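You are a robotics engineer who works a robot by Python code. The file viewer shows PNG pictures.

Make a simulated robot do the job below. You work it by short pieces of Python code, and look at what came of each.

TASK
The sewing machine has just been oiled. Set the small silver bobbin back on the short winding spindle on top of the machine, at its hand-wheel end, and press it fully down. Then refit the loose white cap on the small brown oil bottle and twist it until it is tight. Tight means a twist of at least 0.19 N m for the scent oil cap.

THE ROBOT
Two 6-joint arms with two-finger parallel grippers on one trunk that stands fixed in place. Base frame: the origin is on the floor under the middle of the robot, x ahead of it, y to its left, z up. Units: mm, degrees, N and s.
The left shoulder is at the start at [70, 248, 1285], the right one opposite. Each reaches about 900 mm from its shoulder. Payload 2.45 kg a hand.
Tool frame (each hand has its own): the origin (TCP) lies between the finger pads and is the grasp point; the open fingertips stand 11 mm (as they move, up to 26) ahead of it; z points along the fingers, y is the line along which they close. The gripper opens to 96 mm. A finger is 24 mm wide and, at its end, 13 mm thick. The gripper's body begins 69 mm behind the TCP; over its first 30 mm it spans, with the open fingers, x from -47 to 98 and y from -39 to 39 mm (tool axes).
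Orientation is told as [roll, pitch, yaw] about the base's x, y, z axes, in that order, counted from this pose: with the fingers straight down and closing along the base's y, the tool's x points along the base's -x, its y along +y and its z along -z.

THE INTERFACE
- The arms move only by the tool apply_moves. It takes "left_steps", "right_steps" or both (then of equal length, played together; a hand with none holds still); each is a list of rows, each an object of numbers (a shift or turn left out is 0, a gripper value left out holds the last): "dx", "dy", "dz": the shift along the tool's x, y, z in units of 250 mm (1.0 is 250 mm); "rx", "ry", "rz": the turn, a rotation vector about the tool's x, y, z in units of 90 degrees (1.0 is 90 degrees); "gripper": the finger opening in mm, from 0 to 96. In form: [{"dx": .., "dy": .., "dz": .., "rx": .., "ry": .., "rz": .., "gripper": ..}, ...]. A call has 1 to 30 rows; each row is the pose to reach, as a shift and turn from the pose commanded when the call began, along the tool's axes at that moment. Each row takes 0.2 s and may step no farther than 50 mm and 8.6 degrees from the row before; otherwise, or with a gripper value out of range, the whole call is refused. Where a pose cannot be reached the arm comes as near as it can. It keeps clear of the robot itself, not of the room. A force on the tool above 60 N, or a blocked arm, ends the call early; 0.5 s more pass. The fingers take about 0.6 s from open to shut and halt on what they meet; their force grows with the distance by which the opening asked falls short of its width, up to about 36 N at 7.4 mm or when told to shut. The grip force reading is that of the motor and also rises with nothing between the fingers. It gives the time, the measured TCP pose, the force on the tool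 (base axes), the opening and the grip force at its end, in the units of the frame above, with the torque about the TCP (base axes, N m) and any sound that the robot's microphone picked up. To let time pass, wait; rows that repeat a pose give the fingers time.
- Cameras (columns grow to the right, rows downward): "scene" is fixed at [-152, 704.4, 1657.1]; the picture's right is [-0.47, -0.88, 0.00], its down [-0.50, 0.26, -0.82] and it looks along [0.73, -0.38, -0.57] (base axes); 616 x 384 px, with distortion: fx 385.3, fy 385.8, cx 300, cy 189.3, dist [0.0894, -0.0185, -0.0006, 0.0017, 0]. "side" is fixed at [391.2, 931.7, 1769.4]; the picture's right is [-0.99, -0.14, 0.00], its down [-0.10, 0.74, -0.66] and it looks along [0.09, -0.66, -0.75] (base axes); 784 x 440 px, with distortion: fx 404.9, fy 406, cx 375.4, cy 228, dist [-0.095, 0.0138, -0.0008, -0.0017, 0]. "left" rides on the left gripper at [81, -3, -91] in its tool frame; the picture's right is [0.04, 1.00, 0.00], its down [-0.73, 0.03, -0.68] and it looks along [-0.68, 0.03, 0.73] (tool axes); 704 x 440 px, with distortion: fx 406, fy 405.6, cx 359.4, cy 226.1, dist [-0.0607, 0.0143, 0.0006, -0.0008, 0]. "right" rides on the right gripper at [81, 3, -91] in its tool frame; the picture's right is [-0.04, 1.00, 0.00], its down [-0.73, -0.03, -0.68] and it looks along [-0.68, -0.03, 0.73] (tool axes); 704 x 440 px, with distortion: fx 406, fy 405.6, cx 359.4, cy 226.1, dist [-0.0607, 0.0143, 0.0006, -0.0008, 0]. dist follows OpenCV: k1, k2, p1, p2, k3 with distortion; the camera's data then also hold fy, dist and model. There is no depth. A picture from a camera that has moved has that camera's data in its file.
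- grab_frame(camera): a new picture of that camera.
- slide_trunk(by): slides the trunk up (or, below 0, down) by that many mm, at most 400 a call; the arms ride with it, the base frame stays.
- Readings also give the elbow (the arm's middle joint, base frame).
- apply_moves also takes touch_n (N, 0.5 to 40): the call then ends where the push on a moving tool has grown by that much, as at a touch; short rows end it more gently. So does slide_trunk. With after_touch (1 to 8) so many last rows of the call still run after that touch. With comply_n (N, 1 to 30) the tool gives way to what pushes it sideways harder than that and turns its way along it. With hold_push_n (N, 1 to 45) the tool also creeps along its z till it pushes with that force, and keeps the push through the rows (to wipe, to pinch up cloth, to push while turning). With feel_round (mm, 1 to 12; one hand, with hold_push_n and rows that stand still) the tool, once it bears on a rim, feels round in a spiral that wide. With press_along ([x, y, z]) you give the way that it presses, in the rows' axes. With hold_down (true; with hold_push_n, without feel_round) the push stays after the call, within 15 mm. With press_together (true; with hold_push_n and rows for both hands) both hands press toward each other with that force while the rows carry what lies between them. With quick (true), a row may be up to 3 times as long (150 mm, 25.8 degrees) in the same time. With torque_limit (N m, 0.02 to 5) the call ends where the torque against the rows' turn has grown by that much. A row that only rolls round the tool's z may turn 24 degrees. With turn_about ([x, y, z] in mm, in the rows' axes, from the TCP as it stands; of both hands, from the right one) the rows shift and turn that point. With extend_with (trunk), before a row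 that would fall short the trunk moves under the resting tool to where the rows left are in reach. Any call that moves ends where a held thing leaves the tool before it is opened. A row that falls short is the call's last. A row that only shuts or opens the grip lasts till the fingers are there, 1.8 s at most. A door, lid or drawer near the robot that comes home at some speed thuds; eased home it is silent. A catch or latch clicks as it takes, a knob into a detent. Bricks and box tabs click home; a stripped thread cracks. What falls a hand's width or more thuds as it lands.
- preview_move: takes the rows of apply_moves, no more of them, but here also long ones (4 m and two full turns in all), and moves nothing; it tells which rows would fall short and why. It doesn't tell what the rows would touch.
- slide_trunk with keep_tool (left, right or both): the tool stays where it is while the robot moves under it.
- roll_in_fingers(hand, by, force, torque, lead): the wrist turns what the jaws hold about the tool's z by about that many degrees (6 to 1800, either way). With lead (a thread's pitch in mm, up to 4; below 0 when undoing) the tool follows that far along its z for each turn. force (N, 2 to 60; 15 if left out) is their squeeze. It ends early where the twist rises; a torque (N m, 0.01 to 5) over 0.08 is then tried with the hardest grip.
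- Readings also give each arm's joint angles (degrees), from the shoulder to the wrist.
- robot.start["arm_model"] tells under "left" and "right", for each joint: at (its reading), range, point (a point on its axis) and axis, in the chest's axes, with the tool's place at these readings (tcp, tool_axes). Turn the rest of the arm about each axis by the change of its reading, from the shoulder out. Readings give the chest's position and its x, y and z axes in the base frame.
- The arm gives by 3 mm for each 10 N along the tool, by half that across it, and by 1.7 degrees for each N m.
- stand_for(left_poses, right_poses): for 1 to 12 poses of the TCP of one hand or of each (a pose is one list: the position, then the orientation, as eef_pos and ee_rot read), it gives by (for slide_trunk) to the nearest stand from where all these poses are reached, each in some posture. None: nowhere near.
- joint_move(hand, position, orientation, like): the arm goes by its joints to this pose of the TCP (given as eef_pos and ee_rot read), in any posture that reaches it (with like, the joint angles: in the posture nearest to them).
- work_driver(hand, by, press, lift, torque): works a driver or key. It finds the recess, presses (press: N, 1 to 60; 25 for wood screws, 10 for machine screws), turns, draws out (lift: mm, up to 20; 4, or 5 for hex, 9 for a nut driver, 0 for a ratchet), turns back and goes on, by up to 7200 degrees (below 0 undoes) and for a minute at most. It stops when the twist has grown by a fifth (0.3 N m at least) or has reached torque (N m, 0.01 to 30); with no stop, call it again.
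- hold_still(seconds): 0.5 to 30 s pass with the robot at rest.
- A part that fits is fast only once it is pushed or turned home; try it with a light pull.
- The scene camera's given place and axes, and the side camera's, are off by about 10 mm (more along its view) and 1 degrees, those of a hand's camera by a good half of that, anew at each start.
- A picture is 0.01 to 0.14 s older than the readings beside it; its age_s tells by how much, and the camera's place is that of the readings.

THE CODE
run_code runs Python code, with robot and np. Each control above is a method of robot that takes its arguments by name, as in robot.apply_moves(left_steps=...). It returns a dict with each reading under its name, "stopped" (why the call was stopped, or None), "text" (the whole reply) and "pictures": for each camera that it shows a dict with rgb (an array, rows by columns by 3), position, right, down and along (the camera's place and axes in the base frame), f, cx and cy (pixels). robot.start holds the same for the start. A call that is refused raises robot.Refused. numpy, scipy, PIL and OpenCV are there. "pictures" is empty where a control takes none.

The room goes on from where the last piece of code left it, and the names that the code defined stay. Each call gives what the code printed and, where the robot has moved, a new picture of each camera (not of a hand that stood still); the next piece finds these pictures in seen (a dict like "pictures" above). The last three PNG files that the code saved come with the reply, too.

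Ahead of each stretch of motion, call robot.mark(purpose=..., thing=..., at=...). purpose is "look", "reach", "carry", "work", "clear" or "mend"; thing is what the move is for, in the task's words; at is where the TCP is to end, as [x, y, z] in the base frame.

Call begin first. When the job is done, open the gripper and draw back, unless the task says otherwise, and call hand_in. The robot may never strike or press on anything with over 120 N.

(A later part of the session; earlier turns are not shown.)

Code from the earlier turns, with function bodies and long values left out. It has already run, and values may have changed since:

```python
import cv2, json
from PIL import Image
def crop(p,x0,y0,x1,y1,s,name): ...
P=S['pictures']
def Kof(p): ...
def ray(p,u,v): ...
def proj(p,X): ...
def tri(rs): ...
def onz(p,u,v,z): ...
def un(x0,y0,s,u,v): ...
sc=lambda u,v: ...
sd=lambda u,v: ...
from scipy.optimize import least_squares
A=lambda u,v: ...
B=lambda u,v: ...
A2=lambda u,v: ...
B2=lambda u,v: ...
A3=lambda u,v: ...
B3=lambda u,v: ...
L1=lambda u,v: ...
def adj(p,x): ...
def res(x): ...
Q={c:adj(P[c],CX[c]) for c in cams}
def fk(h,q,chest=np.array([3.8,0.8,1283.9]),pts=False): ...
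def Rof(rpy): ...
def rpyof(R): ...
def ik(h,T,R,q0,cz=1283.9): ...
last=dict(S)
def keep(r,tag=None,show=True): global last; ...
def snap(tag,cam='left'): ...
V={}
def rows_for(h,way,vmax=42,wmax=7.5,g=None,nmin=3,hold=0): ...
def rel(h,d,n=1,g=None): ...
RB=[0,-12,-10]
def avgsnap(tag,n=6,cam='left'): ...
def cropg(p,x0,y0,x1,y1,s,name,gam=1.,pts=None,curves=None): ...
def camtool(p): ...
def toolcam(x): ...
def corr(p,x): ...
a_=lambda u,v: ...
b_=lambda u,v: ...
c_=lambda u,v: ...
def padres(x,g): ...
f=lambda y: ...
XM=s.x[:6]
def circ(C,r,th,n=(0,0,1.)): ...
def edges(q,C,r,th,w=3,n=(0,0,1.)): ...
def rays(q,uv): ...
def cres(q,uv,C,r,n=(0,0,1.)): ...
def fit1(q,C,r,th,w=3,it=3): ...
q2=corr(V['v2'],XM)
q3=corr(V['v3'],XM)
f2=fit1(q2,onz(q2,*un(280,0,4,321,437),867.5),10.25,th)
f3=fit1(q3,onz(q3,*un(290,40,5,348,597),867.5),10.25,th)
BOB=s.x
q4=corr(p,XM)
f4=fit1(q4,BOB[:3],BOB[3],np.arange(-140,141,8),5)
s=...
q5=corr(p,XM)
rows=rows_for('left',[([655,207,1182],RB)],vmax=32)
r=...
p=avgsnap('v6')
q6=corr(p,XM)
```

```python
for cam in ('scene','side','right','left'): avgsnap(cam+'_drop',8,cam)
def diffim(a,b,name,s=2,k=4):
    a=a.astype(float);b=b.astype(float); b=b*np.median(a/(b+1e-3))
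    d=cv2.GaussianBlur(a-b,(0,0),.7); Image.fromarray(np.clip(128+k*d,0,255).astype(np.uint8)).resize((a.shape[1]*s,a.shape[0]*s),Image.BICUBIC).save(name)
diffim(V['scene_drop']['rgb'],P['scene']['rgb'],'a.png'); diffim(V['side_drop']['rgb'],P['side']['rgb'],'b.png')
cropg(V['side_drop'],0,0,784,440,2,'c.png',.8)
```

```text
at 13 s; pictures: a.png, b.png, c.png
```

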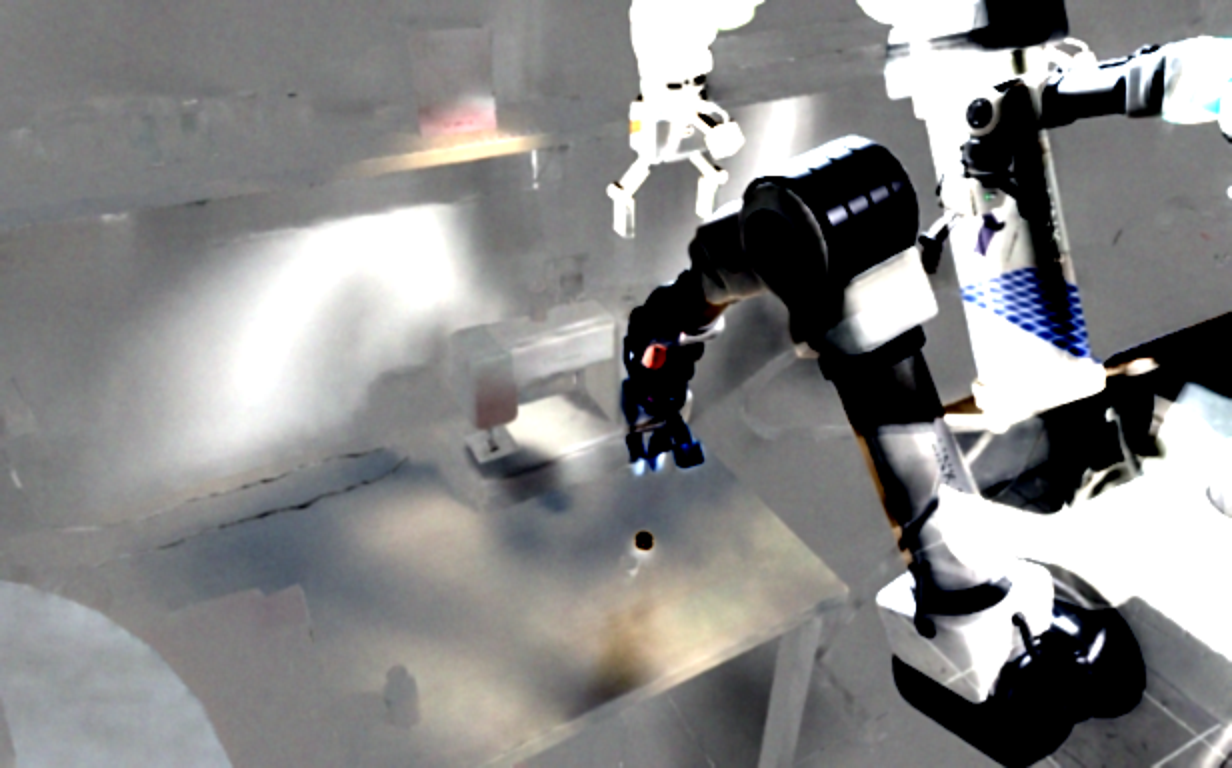

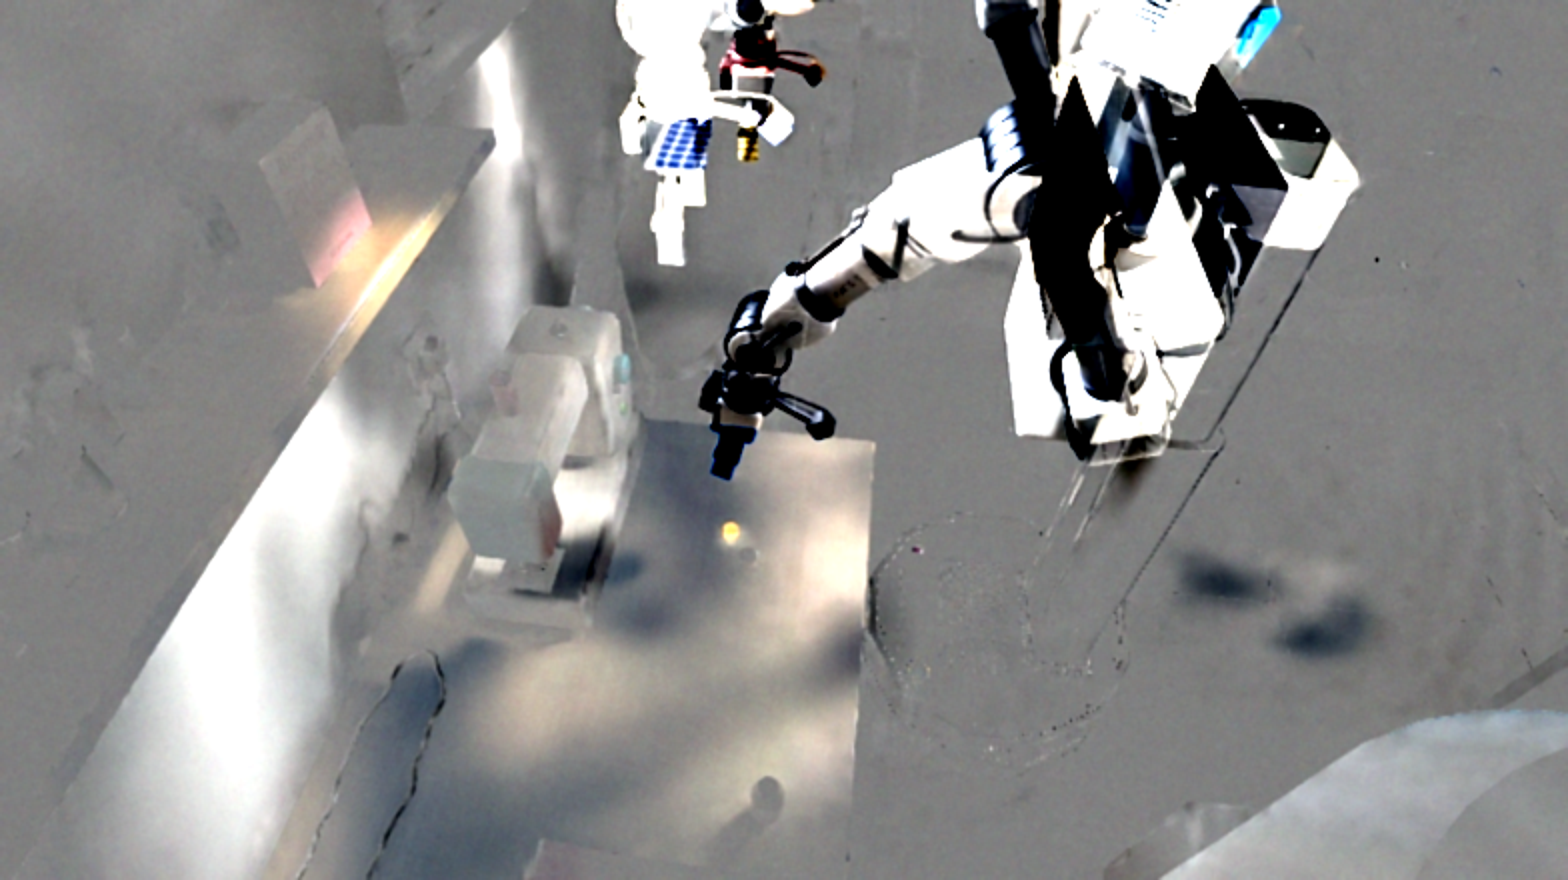

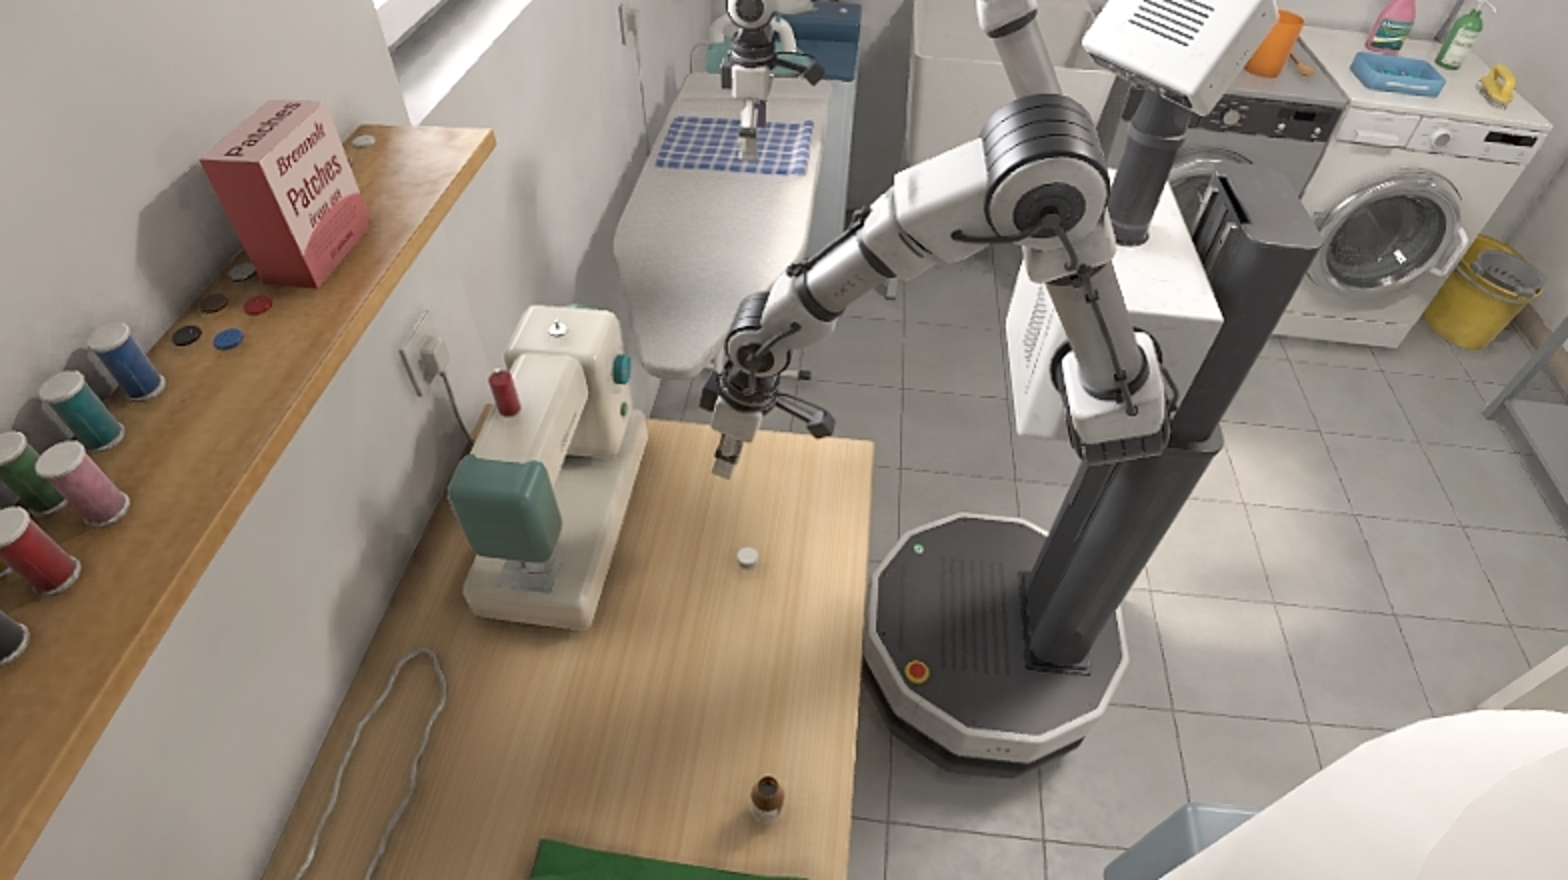

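```python
r=robot.grab_frame(camera='scene'); print(r['text'])
for cam in ('scene','side','right','left'): avgsnap(cam+'_drop2',8,cam)
cropg(V['scene_drop2'],200,120,616,384,4,'a.png',.6)
cropg(V['right_drop2'],0,0,704,440,2,'b.png',.6)
cropg(V['left_drop2'],0,0,704,440,2,'c.png',.6)
```

```text
taken
at 13 s; pictures: a.png, b.png, c.png
```

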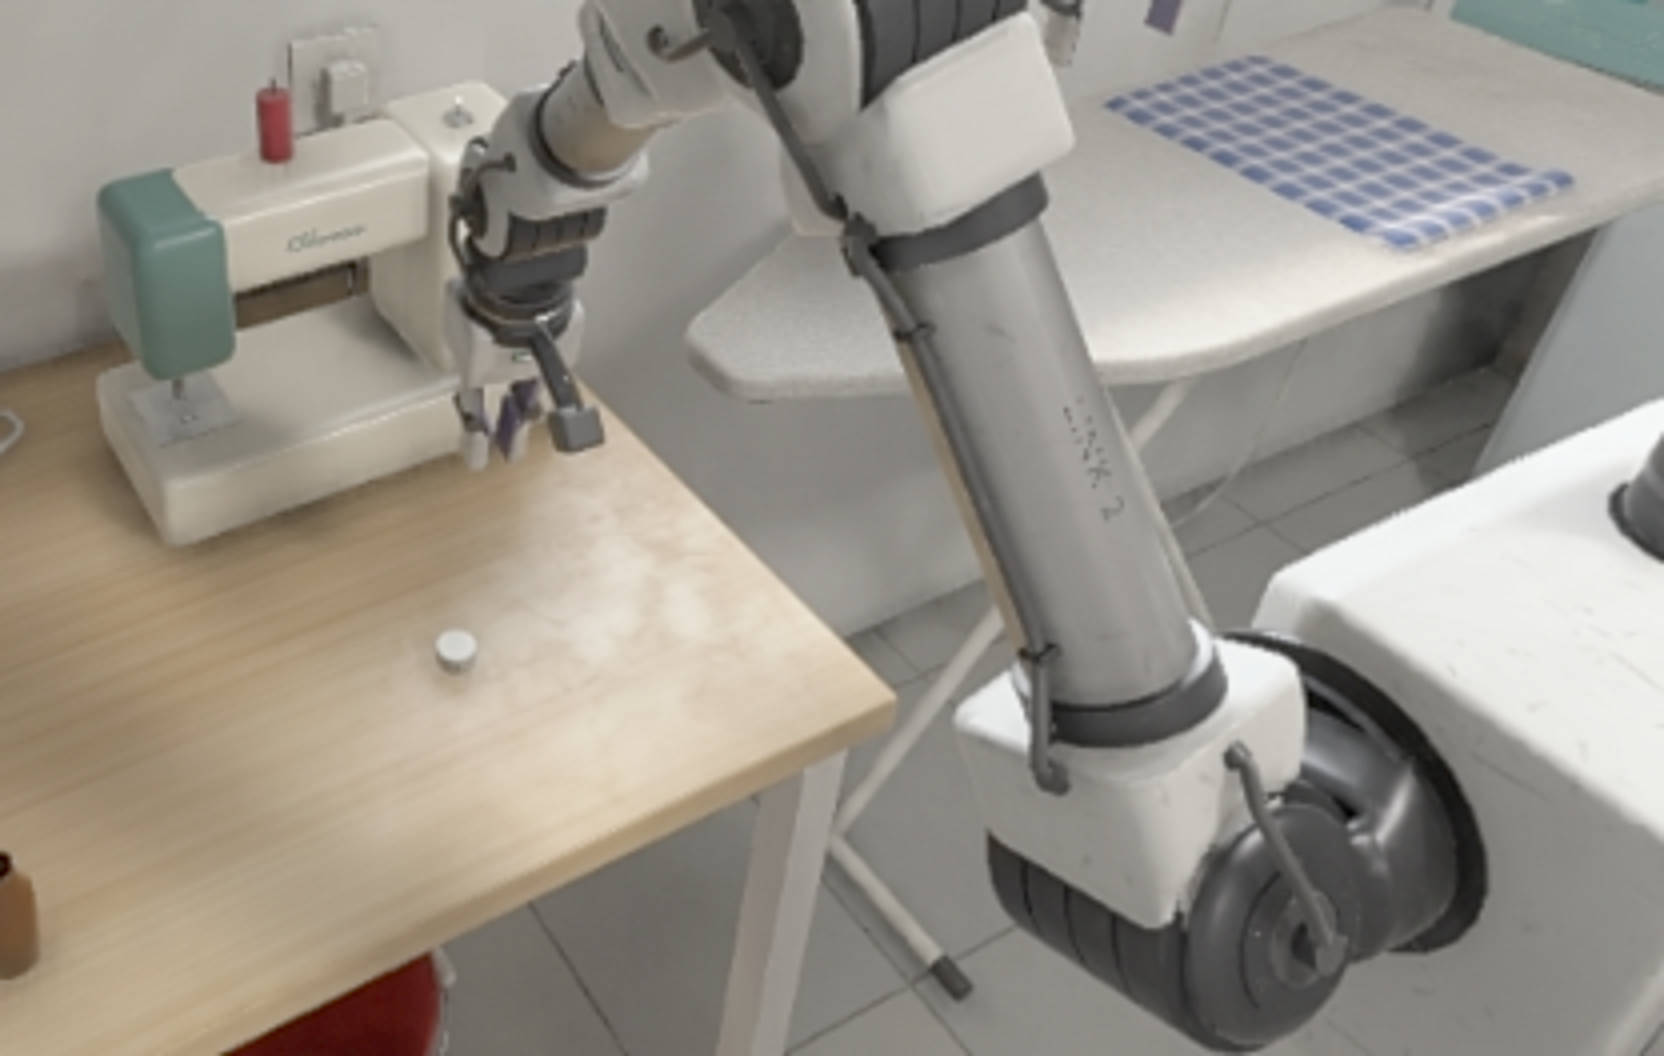

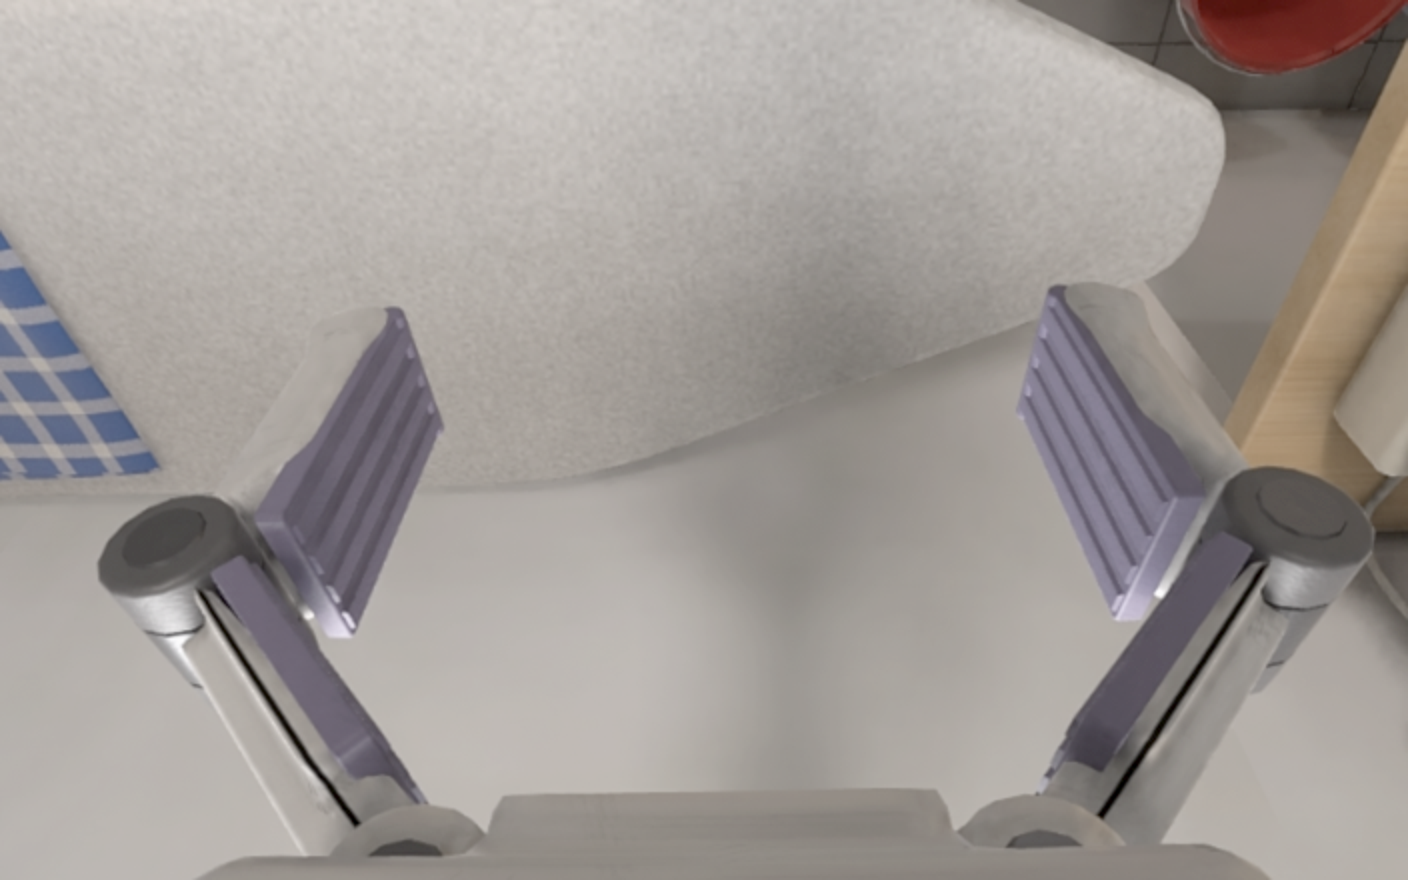

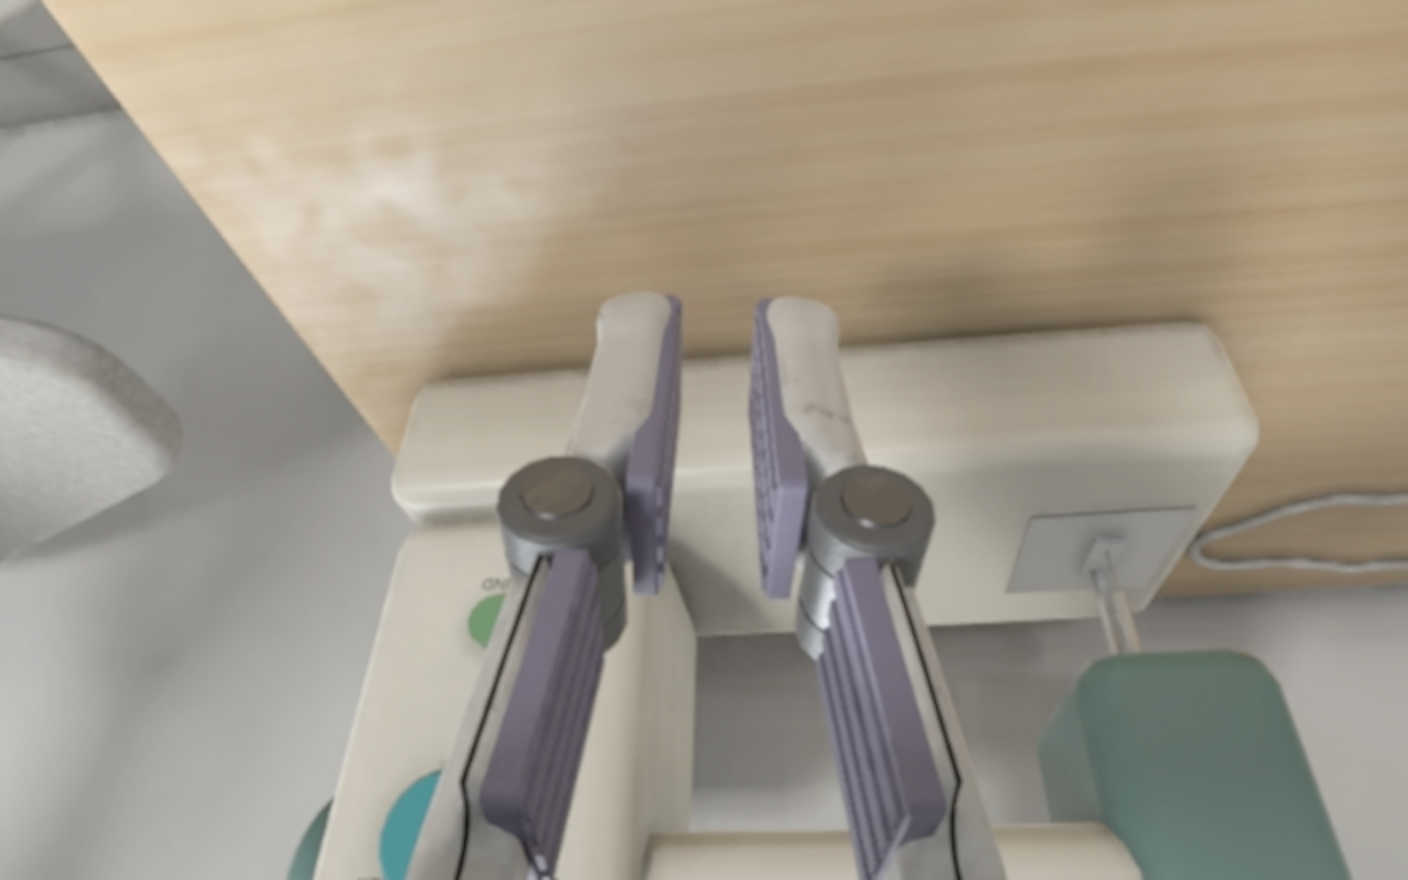

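```python
def dog(a,b,name,box,s,k=10):
    a=a.astype(float).mean(2);b=b.astype(float).mean(2); b=b*np.median(a/(b+1e-3)); d=a-b
    d=cv2.GaussianBlur(d,(0,0),.9)-cv2.medianBlur(np.clip(d+128,0,255).astype(np.uint8),11).astype(float)+127.5
    x0,y0,x1,y1=box; Image.fromarray(np.clip(128+k*d[y0:y1,x0:x1],0,255).astype(np.uint8)).resize(((x1-x0)*s,(y1-y0)*s),Image.BICUBIC).save(name)
dog(V['side_drop2']['rgb'],P['side']['rgb'],'a.png',(300,60,784,440),3)
dog(V['scene_drop2']['rgb'],P['scene']['rgb'],'b.png',(0,0,616,384),2)
cropg(V['side_drop2'],300,60,784,440,3,'c.png',.8)
```

```text
at 13 s; pictures: a.png, b.png, c.png
```

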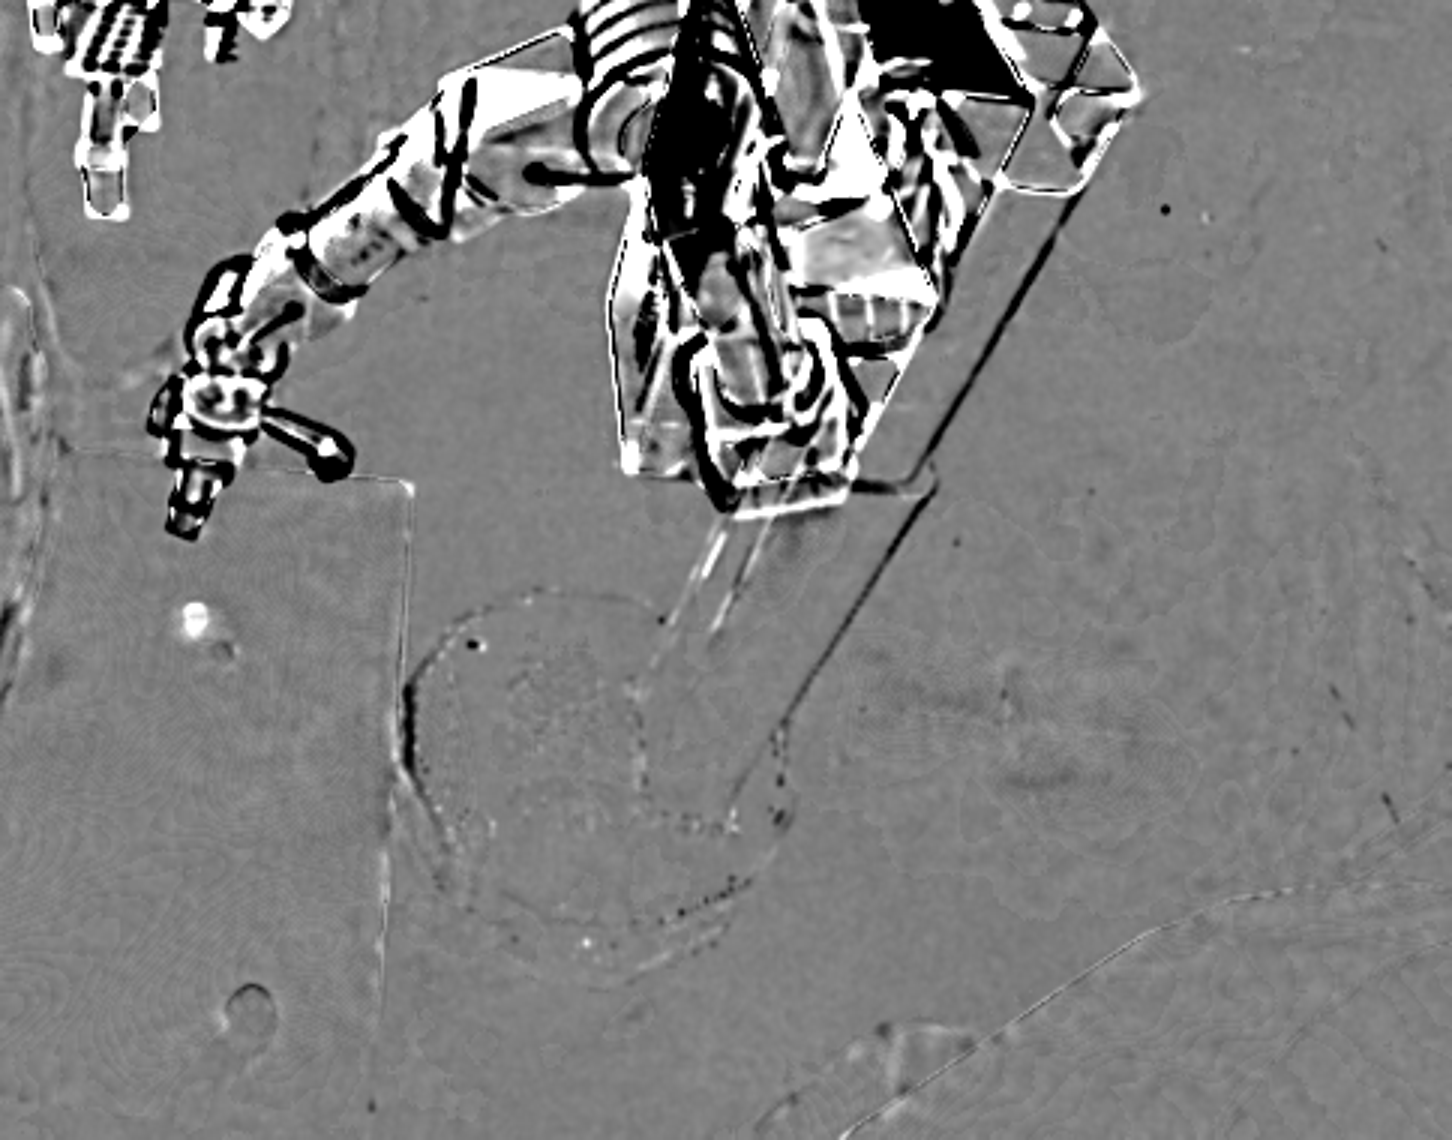

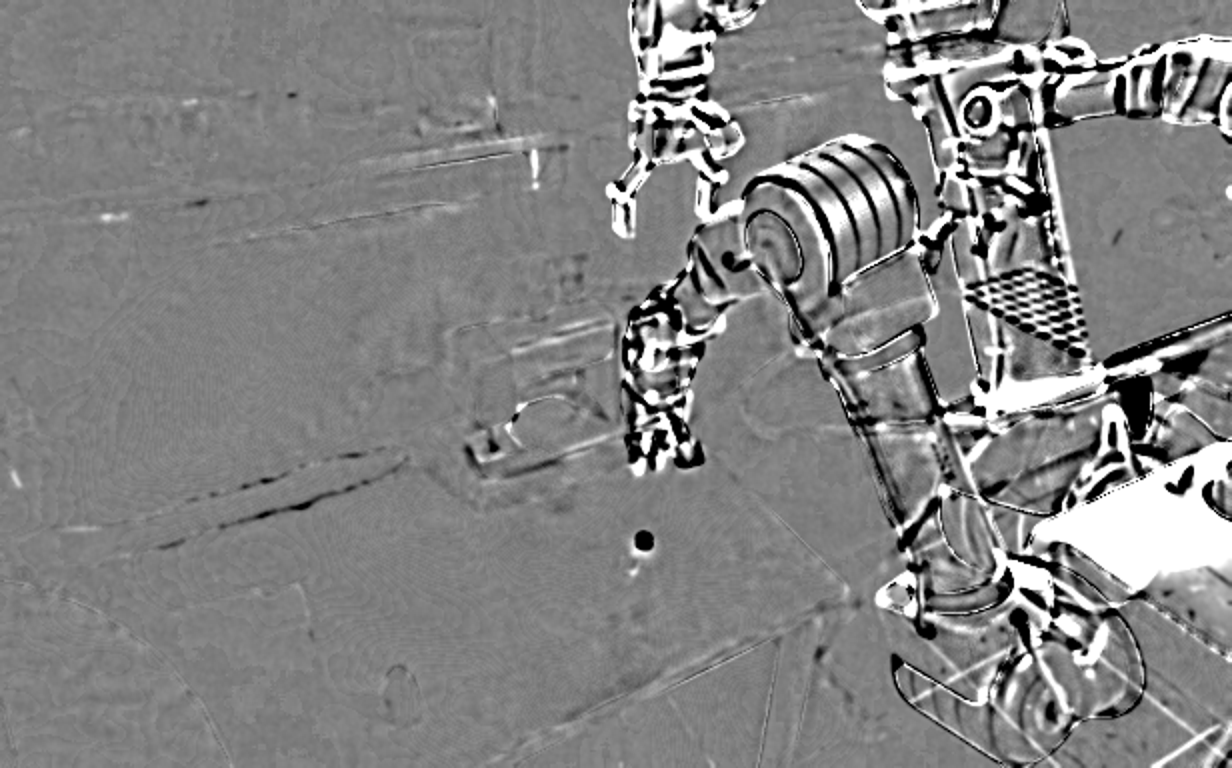

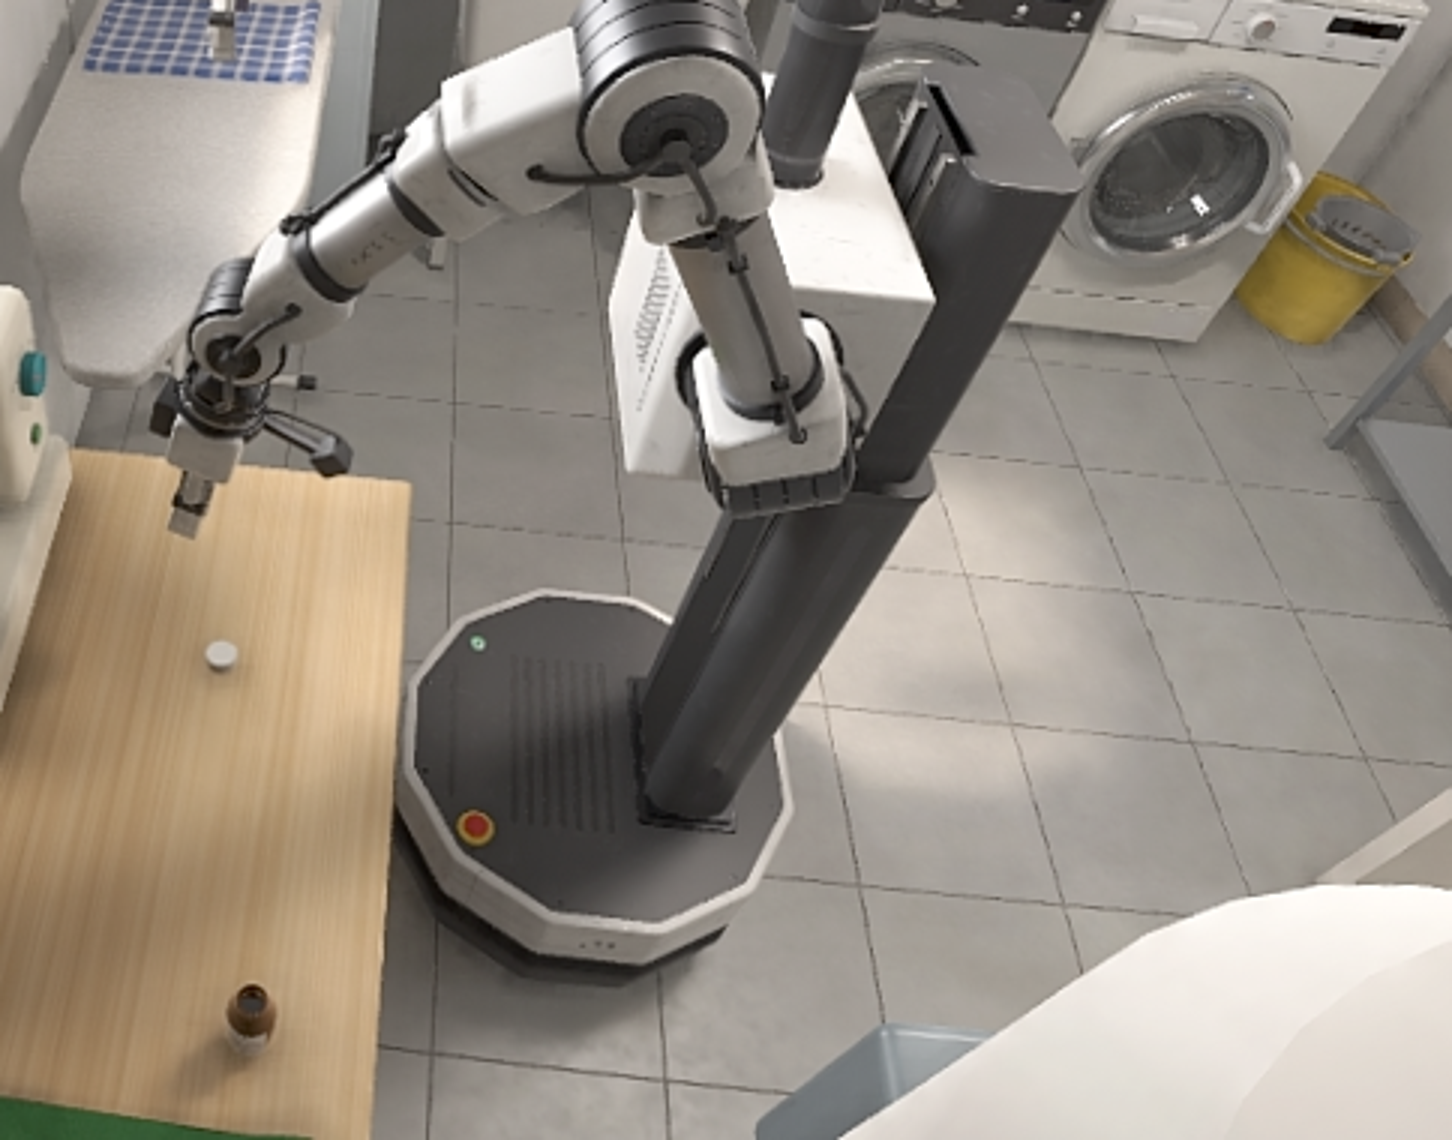

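```python
def keepR(r):
    global last
    last={**last,**{k:v for k,v in r.items() if k!='pictures'}}
    print('\n'.join(l for l in r['text'].split('\n') if not l.startswith('left') and not l.startswith('chest axes'))); return r
print(last['right_eef_pos'],last['right_joint angles'])
print(ik('right',np.array([390,-230,1030]),Rof([0,15,75]),last['right_joint angles'],1113.6))
rows=rows_for('right',[([390,-230,1030],[0,15,75])])
pv=robot.preview_move(right_steps=rows)['text'];print(pv,len(rows))
if 'every row is in reach' in pv:
    robot.mark(purpose='mend',thing='dropped small silver bobbin',at=[390,-230,1030])
    r=keepR(robot.apply_moves(right_steps=rows))
    p=avgsnap('r1',8,'right'); cropg(p,0,0,704,440,2,'a.png',.6)
```

```text
[565.7, -249.0, 1157.4] [155.2, 0.0, 0.0, 84.7, -0.1, -70.4, 0.0]
(array([165.19, -19.41,   0.  , 128.15,   6.93, -41.73, -76.15]), 0.0)
right hand would fall short: row 11, 12 (row 11: the arm would meet the robot's body; short by 4.0 mm and 1.0 degrees; no clear posture reaches the last pose from here; it does with the tool turned by [4.0, 14.0, -4.0] degrees about the base axes; with extend_with the robot looks for a place from which the rows are in reach) 12
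at 13 s; pictures: scene, side
```

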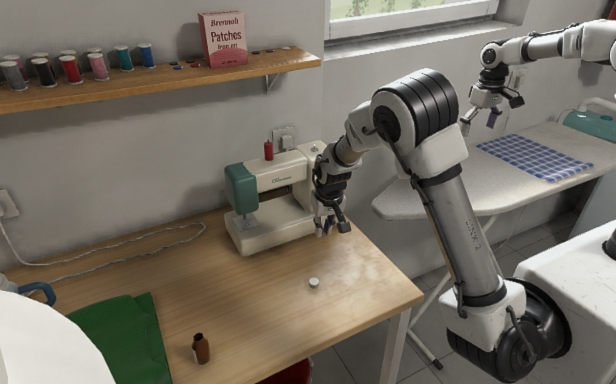

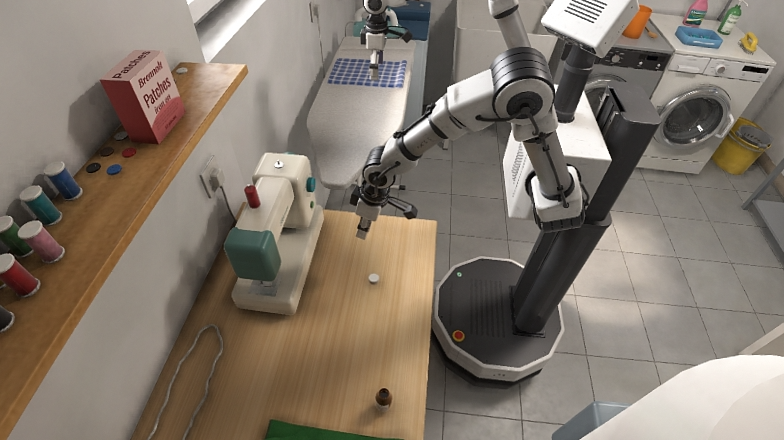

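```python
rows=rows_for('right',[([390,-290,1030],[0,18,75])])
pv=robot.preview_move(right_steps=rows)['text'];print(pv,len(rows))
if 'every row is in reach' in pv:
    robot.mark(purpose='mend',thing='dropped small silver bobbin',at=[390,-290,1030])
    r=keepR(robot.apply_moves(right_steps=rows))
    p=avgsnap('r1',8,'right'); cropg(p,0,0,704,440,2,'a.png',.6)
```

```text
every row is in reach 12
t: 16.2
right_eef_pos: [387.4, -289.9, 1031.8]
right_ee_rot: [0.0, 17.9, 74.9]
right_contact_force: [0.0, -0.4, 0.1]
right_moment: [0.02, -0.04, 0.0]
right_width: 96.0
right_finger_force: 0.0
right_joint angles: [164.7, -5.4, 0.0, 130.3, -18.5, -40.8, -59.0]
right_elbow: [200.0, -211.4, 1469.2]
right joints allow a turn about the tool's z of: [230.0, -110.0]
trunk travel left (down, up): [-598.0, 242.0]
chest position: [3.1, -0.9, 1114.5]
at 16 s; pictures: scene, right, side, a.png
```

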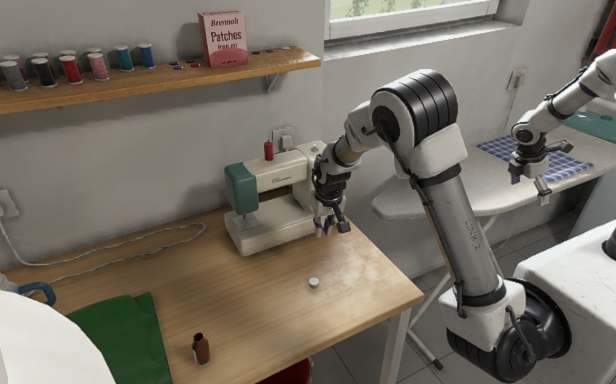

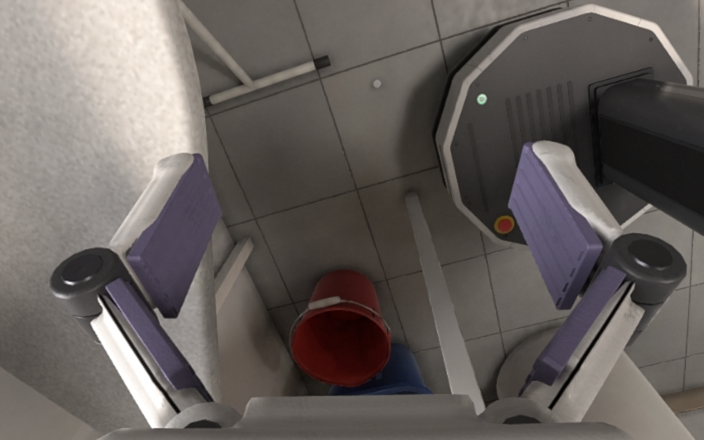

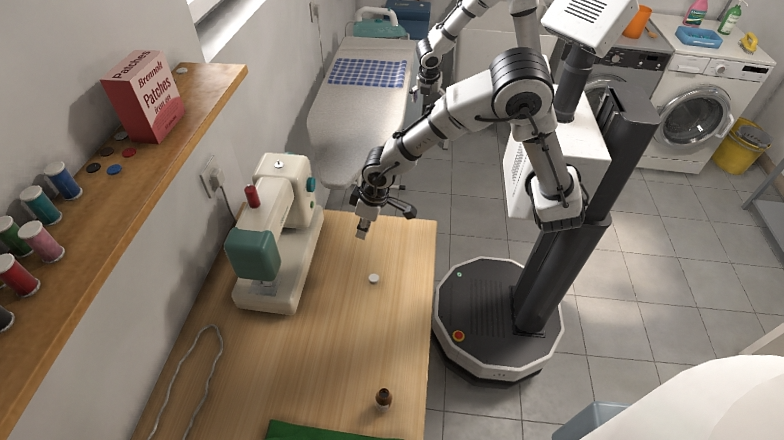

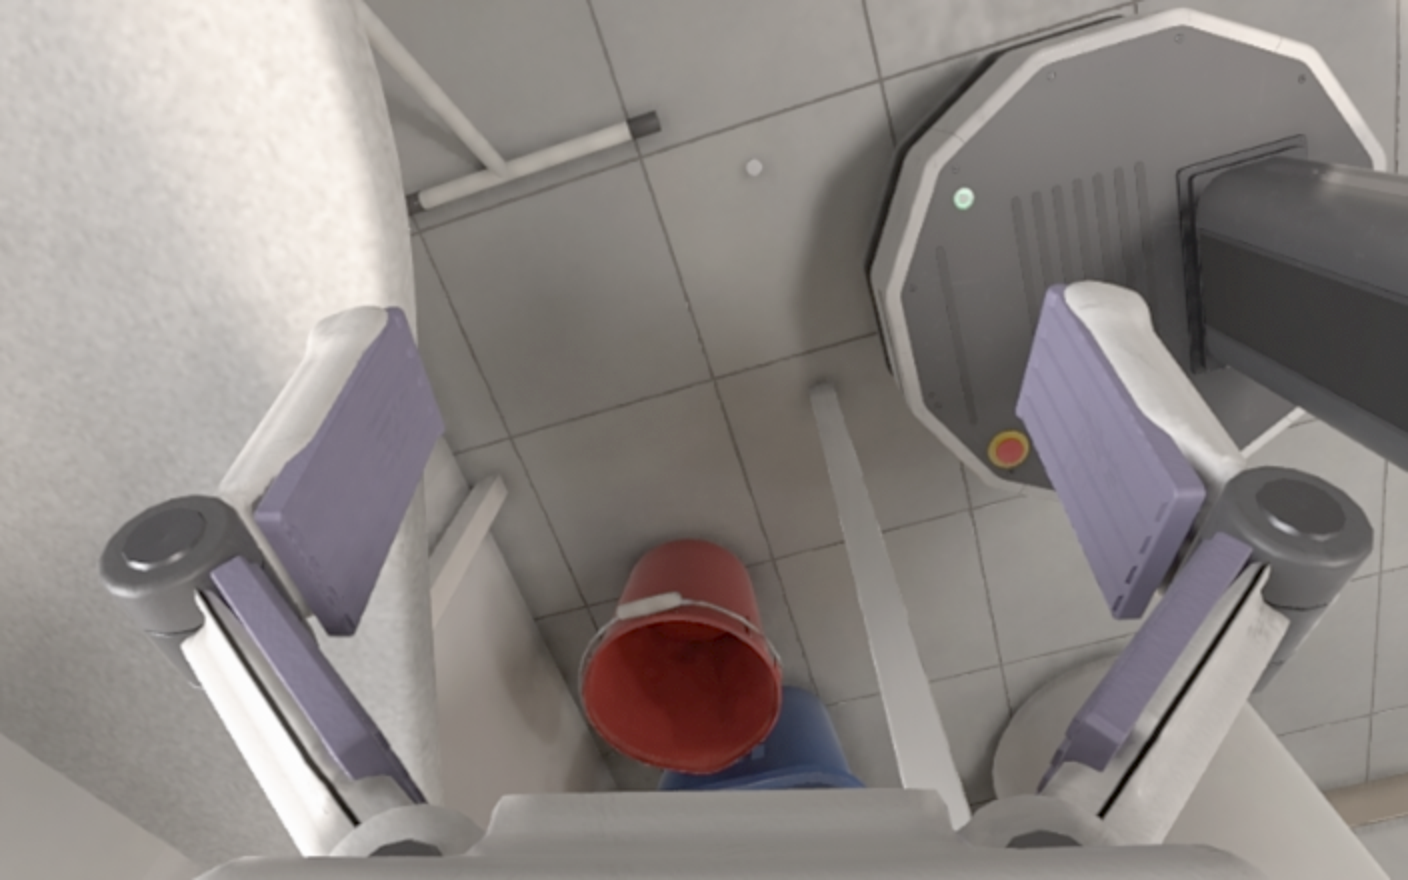

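```python
p=V['r1']
cropg(p,357,63,397,103,20,'a.png',.7)
FB=onz(p,376.7,83.3,11); print('bobbin',FB)
print('foot',onz(p,329,60,15),onz(p,205,102,15),'leg join',onz(p,251,85,15),'table leg',onz(p,412,194,0))
print('base',[onz(p,u,v,180) for u,v in ((437,137),(454,78),(515,27),(592,5))])
print('board edge',[onz(p,u,v,880) for u,v in ((180,0),(195,60),(207,140),(216,300),(219,395))])
print('board edge side',[onz(Q['side'],u,v,880) for u,v in ((403,115),(392,137),(370,160),(347,185),(325,183),(406,87))])
print(proj(Q['scene'],FB),proj(Q['side'],FB))
for z in (28,100):
    print(robot.stand_for(right_poses=[[FB[0],FB[1],z,0,0,0]])['text'],robot.stand_for(left_poses=[[FB[0],FB[1],z,0,0,0]])['text'])
for cz in (516,600,680,750):
    q,e=ik('right',np.array([FB[0],FB[1],28]),Rof([0,0,0]),[90,0,0,80,0,-10,0],cz); print(cz,q,e,fk('right',q,np.array([3.8,.8,cz]),True)[2][3])
```

```text
bobbin [ 372.83 -228.59   11.  ]
foot [ 474.86 -321.38   15.  ] [ 832.27 -322.14   15.  ] leg join [ 694.08 -324.64   15.  ] table leg [360.25 107.27   0.  ]
base [array([269.87, -85.86, 180.  ]), array([ 202.94, -205.77,  180.  ]), array([  53.27, -272.13,  180.  ]), array([-113.79, -269.65,  180.  ])]
board edge [array([ 469.05, -391.91,  880.  ]), array([ 475.13, -359.1 ,  880.  ]), array([ 489.54, -311.72,  880.  ]), array([ 539.29, -194.34,  880.  ]), array([583.29, -98.8 , 880.  ])]
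board edge side [array([ 488.04, -424.31,  880.  ]), array([ 513.92, -276.66,  880.  ]), array([ 573.55, -136.09,  880.  ]), array([627.98,  -1.85, 880.  ]), array([700.96,  -1.61, 880.  ]), array([ 496.12, -637.56,  880.  ])]
[[444.29 400.24]] [[414.34 284.05]]
by: -500.0 by: None
by: -400.0 by: None
516 [ 97.93  -4.14   0.   117.14  -1.8   19.03   5.79] 0.0 [ 444.44 -220.36  538.89]
600 [ 85.25  -3.26   0.   103.68   0.82  18.23   2.46] 0.0 [ 440.57 -226.13  539.87]
680 [73.22 -2.59  0.   87.8   2.96 14.38 -0.4 ] 0.0 [ 420.   -230.53  543.73]
750 [61.82 -2.12  0.   70.16  7.    8.18 -5.07] 0.0 [ 386.16 -233.57  547.  ]
at 16 s; pictures: scene, side, a.png
```

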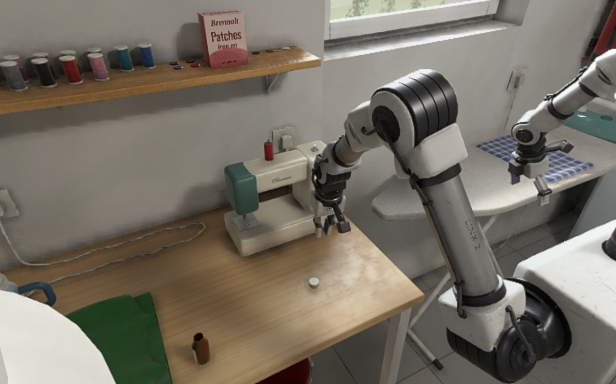

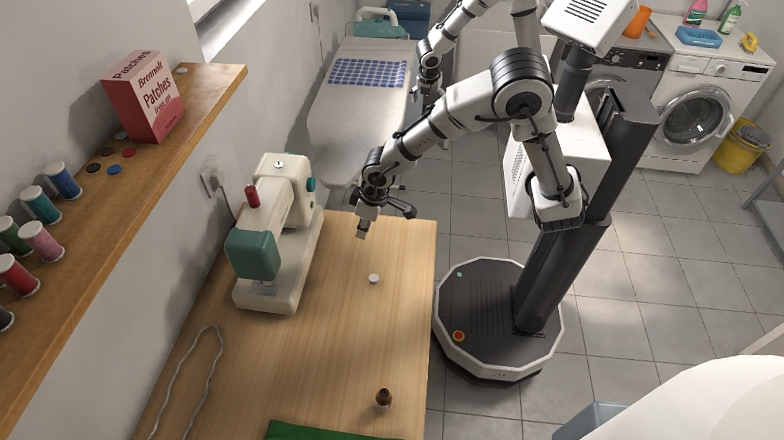

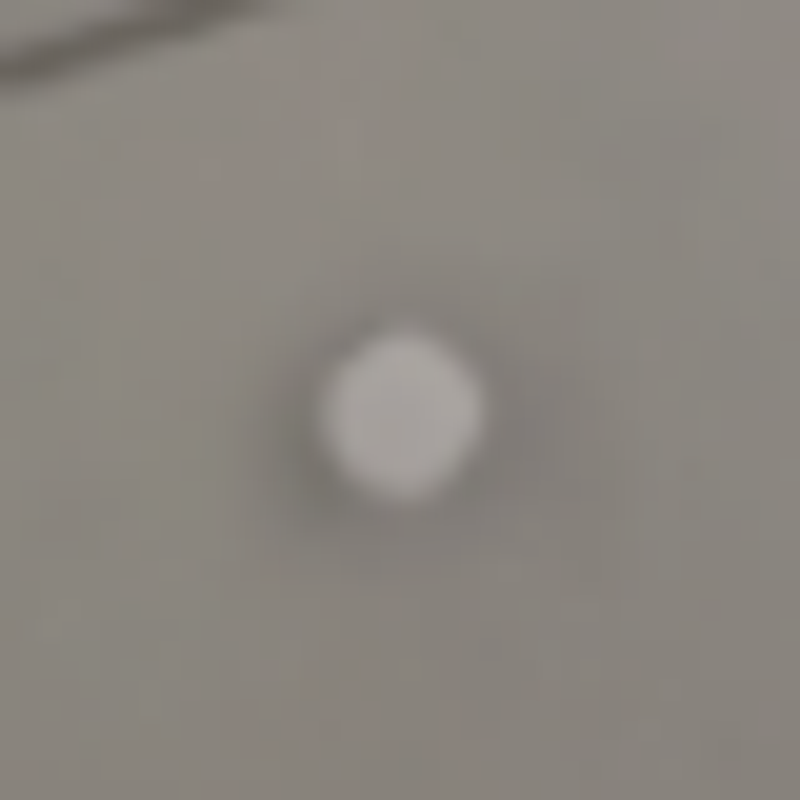

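```python
edge=np.array([[469,-640],[469,-392],[475,-359],[489,-312],[514,-260],[539,-194],[583,-99],[628,-2]],float)
E=np.vstack([np.c_[np.linspace(edge[i],edge[i+1],15),np.full(15,z)] for i in range(len(edge)-1) for z in (845,862,880)])
def armpts(h,q,cz):
    T,R,o=fk(h,q,np.array([3.8,0,cz]),True)
    ax=(o[5]-o[4])/np.linalg.norm(o[5]-o[4])
    pts=[(o[3],68)]+[(o[4]+ax*s,55) for s in (-60,-30,0)]+[(o[4]+ax*s,42) for s in range(30,220,30)]+[(o[5],55)]+[(o[5]+(T-o[5])*s,50) for s in (.25,.5,.75)]+[(o[1]+(o[3]-o[1])*s,50) for s in (.3,.5,.7,.85)]+[(T+R@[81,0,-95],30)]
    return pts
def clear(h,q,cz,E=E): return min(np.linalg.norm(E-c,axis=1).min()-r for c,r in armpts(h,q,cz))
q=np.array(last['right_joint angles'])
for z in range(1000,380,-50):
    q,e=ik('right',np.array([368,-248,z]),Rof([0,0,70]),q,1114.5); print(z,q,e,round(clear('right',q,1114.5)))
q,e=ik('right',np.array([373,-229,392]),Rof([0,0,70]),q,1114.5); print(q,[round(clear('right',q,c)) for c in range(1114,740,-40)])
for x,y in ((520,125),(560,125),(590,125)):
    print(x,y,[(l,robot.stand_for(right_poses=[[x,y-20*np.sin(np.radians(l)),886,0,-l,85]])['by']) for l in (25,30,35,40,45,50)])
print([(l,robot.stand_for(left_poses=[[753-20*np.sin(np.radians(l)),188,1150,0,-l,-5]])['by']) for l in (2,3,4,5,6,7,8,10)])
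```

```text
1000 [164.47   0.19   0.   137.5   -0.41 -27.18 -69.69] 0.0 169
950 [155.9    0.2    0.   139.55  -0.65 -16.55 -69.46] 0.0 133
900 [146.5    0.2    0.   140.07  -1.49  -6.63 -68.63] 0.0 104
850 [136.79   0.19   0.   139.03   4.06   2.04 -74.19] 0.0 88
800 [127.22   0.18   0.   136.48   0.72   9.06 -70.86] 0.0 87
750 [118.08   0.17   0.   132.56   0.33  14.28 -70.47] 0.0 87
700 [109.48   0.15   0.   127.44   0.17  17.75 -70.3 ] 0.0 84
650 [101.37   0.13   0.   121.23   0.08  19.65 -70.21] 0.0 81
600 [ 93.66   0.11   0.   114.02   0.02  20.16 -70.14] 0.0 65
550 [ 86.18   0.1    0.   105.8   -0.02  19.41 -70.08] 0.0 51
500 [ 78.77   0.08   0.    96.48  -0.06  17.5  -70.03] 0.0 29
450 [ 71.19   0.07   0.    85.79  -0.1   14.4  -69.98] 0.0 28
400 [ 63.1    0.06   0.    73.2   -0.18   9.89 -69.89] 0.0 40
[ 61.74  -2.07   0.    69.99   6.92   8.09 -75.04] [50, 51, 59, 70, 90, 117, 147, 181, 216, 252]
520 125 [(25, None), (30, None), (35, None), (40, None), (45, None), (50, None)]
560 125 [(25, None), (30, None), (35, None), (40, None), (45, None), (50, 200.0)]
590 125 [(25, None), (30, None), (35, None), (40, None), (45, 200.0), (50, 200.0)]
[(2, None), (3, None), (4, None), (5, None), (6, None), (7, None), (8, 200.0), (10, 200.0)]
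at 16 s; pictures: scene, side
```

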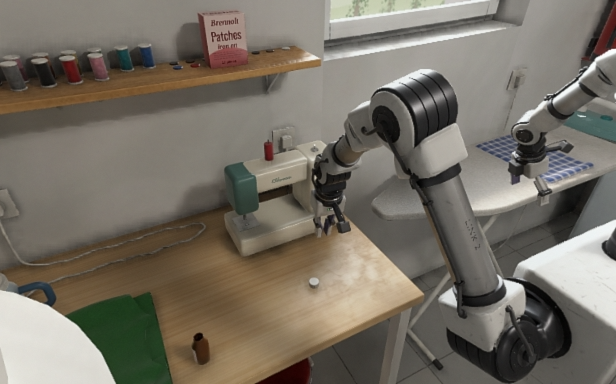

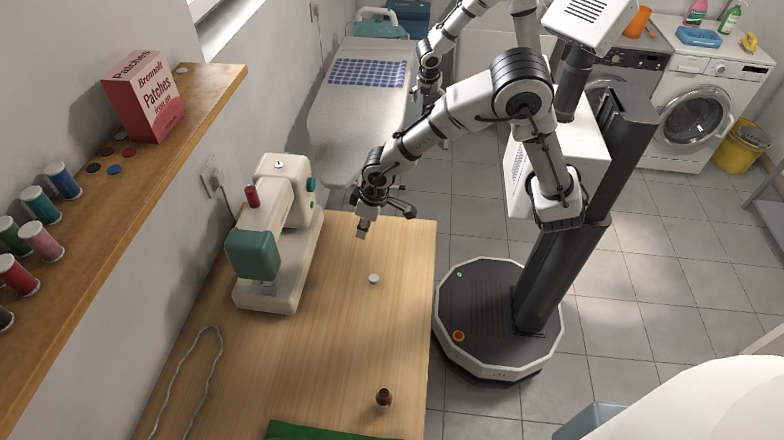

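```python
rows=rows_for('right',[([365,-248.5,940],[0,0,70]),([360,-248.5,760],[0,0,70]),([373,-232,392],[0,0,70])],g=34,vmax=40)
print(len(rows),robot.preview_move(right_steps=rows)['text'])
pr=V['right_drop2']
cropg(pr,110,140,250,330,5,'a.png',.7); cropg(pr,490,130,630,320,5,'b.png',.7)
cropg(avgsnap('sc3',6,'scene'),380,200,540,384,5,'c.png',.6)
```

```text
18 every row is in reach
at 16 s; pictures: scene, side, a.png, b.png, c.png
```

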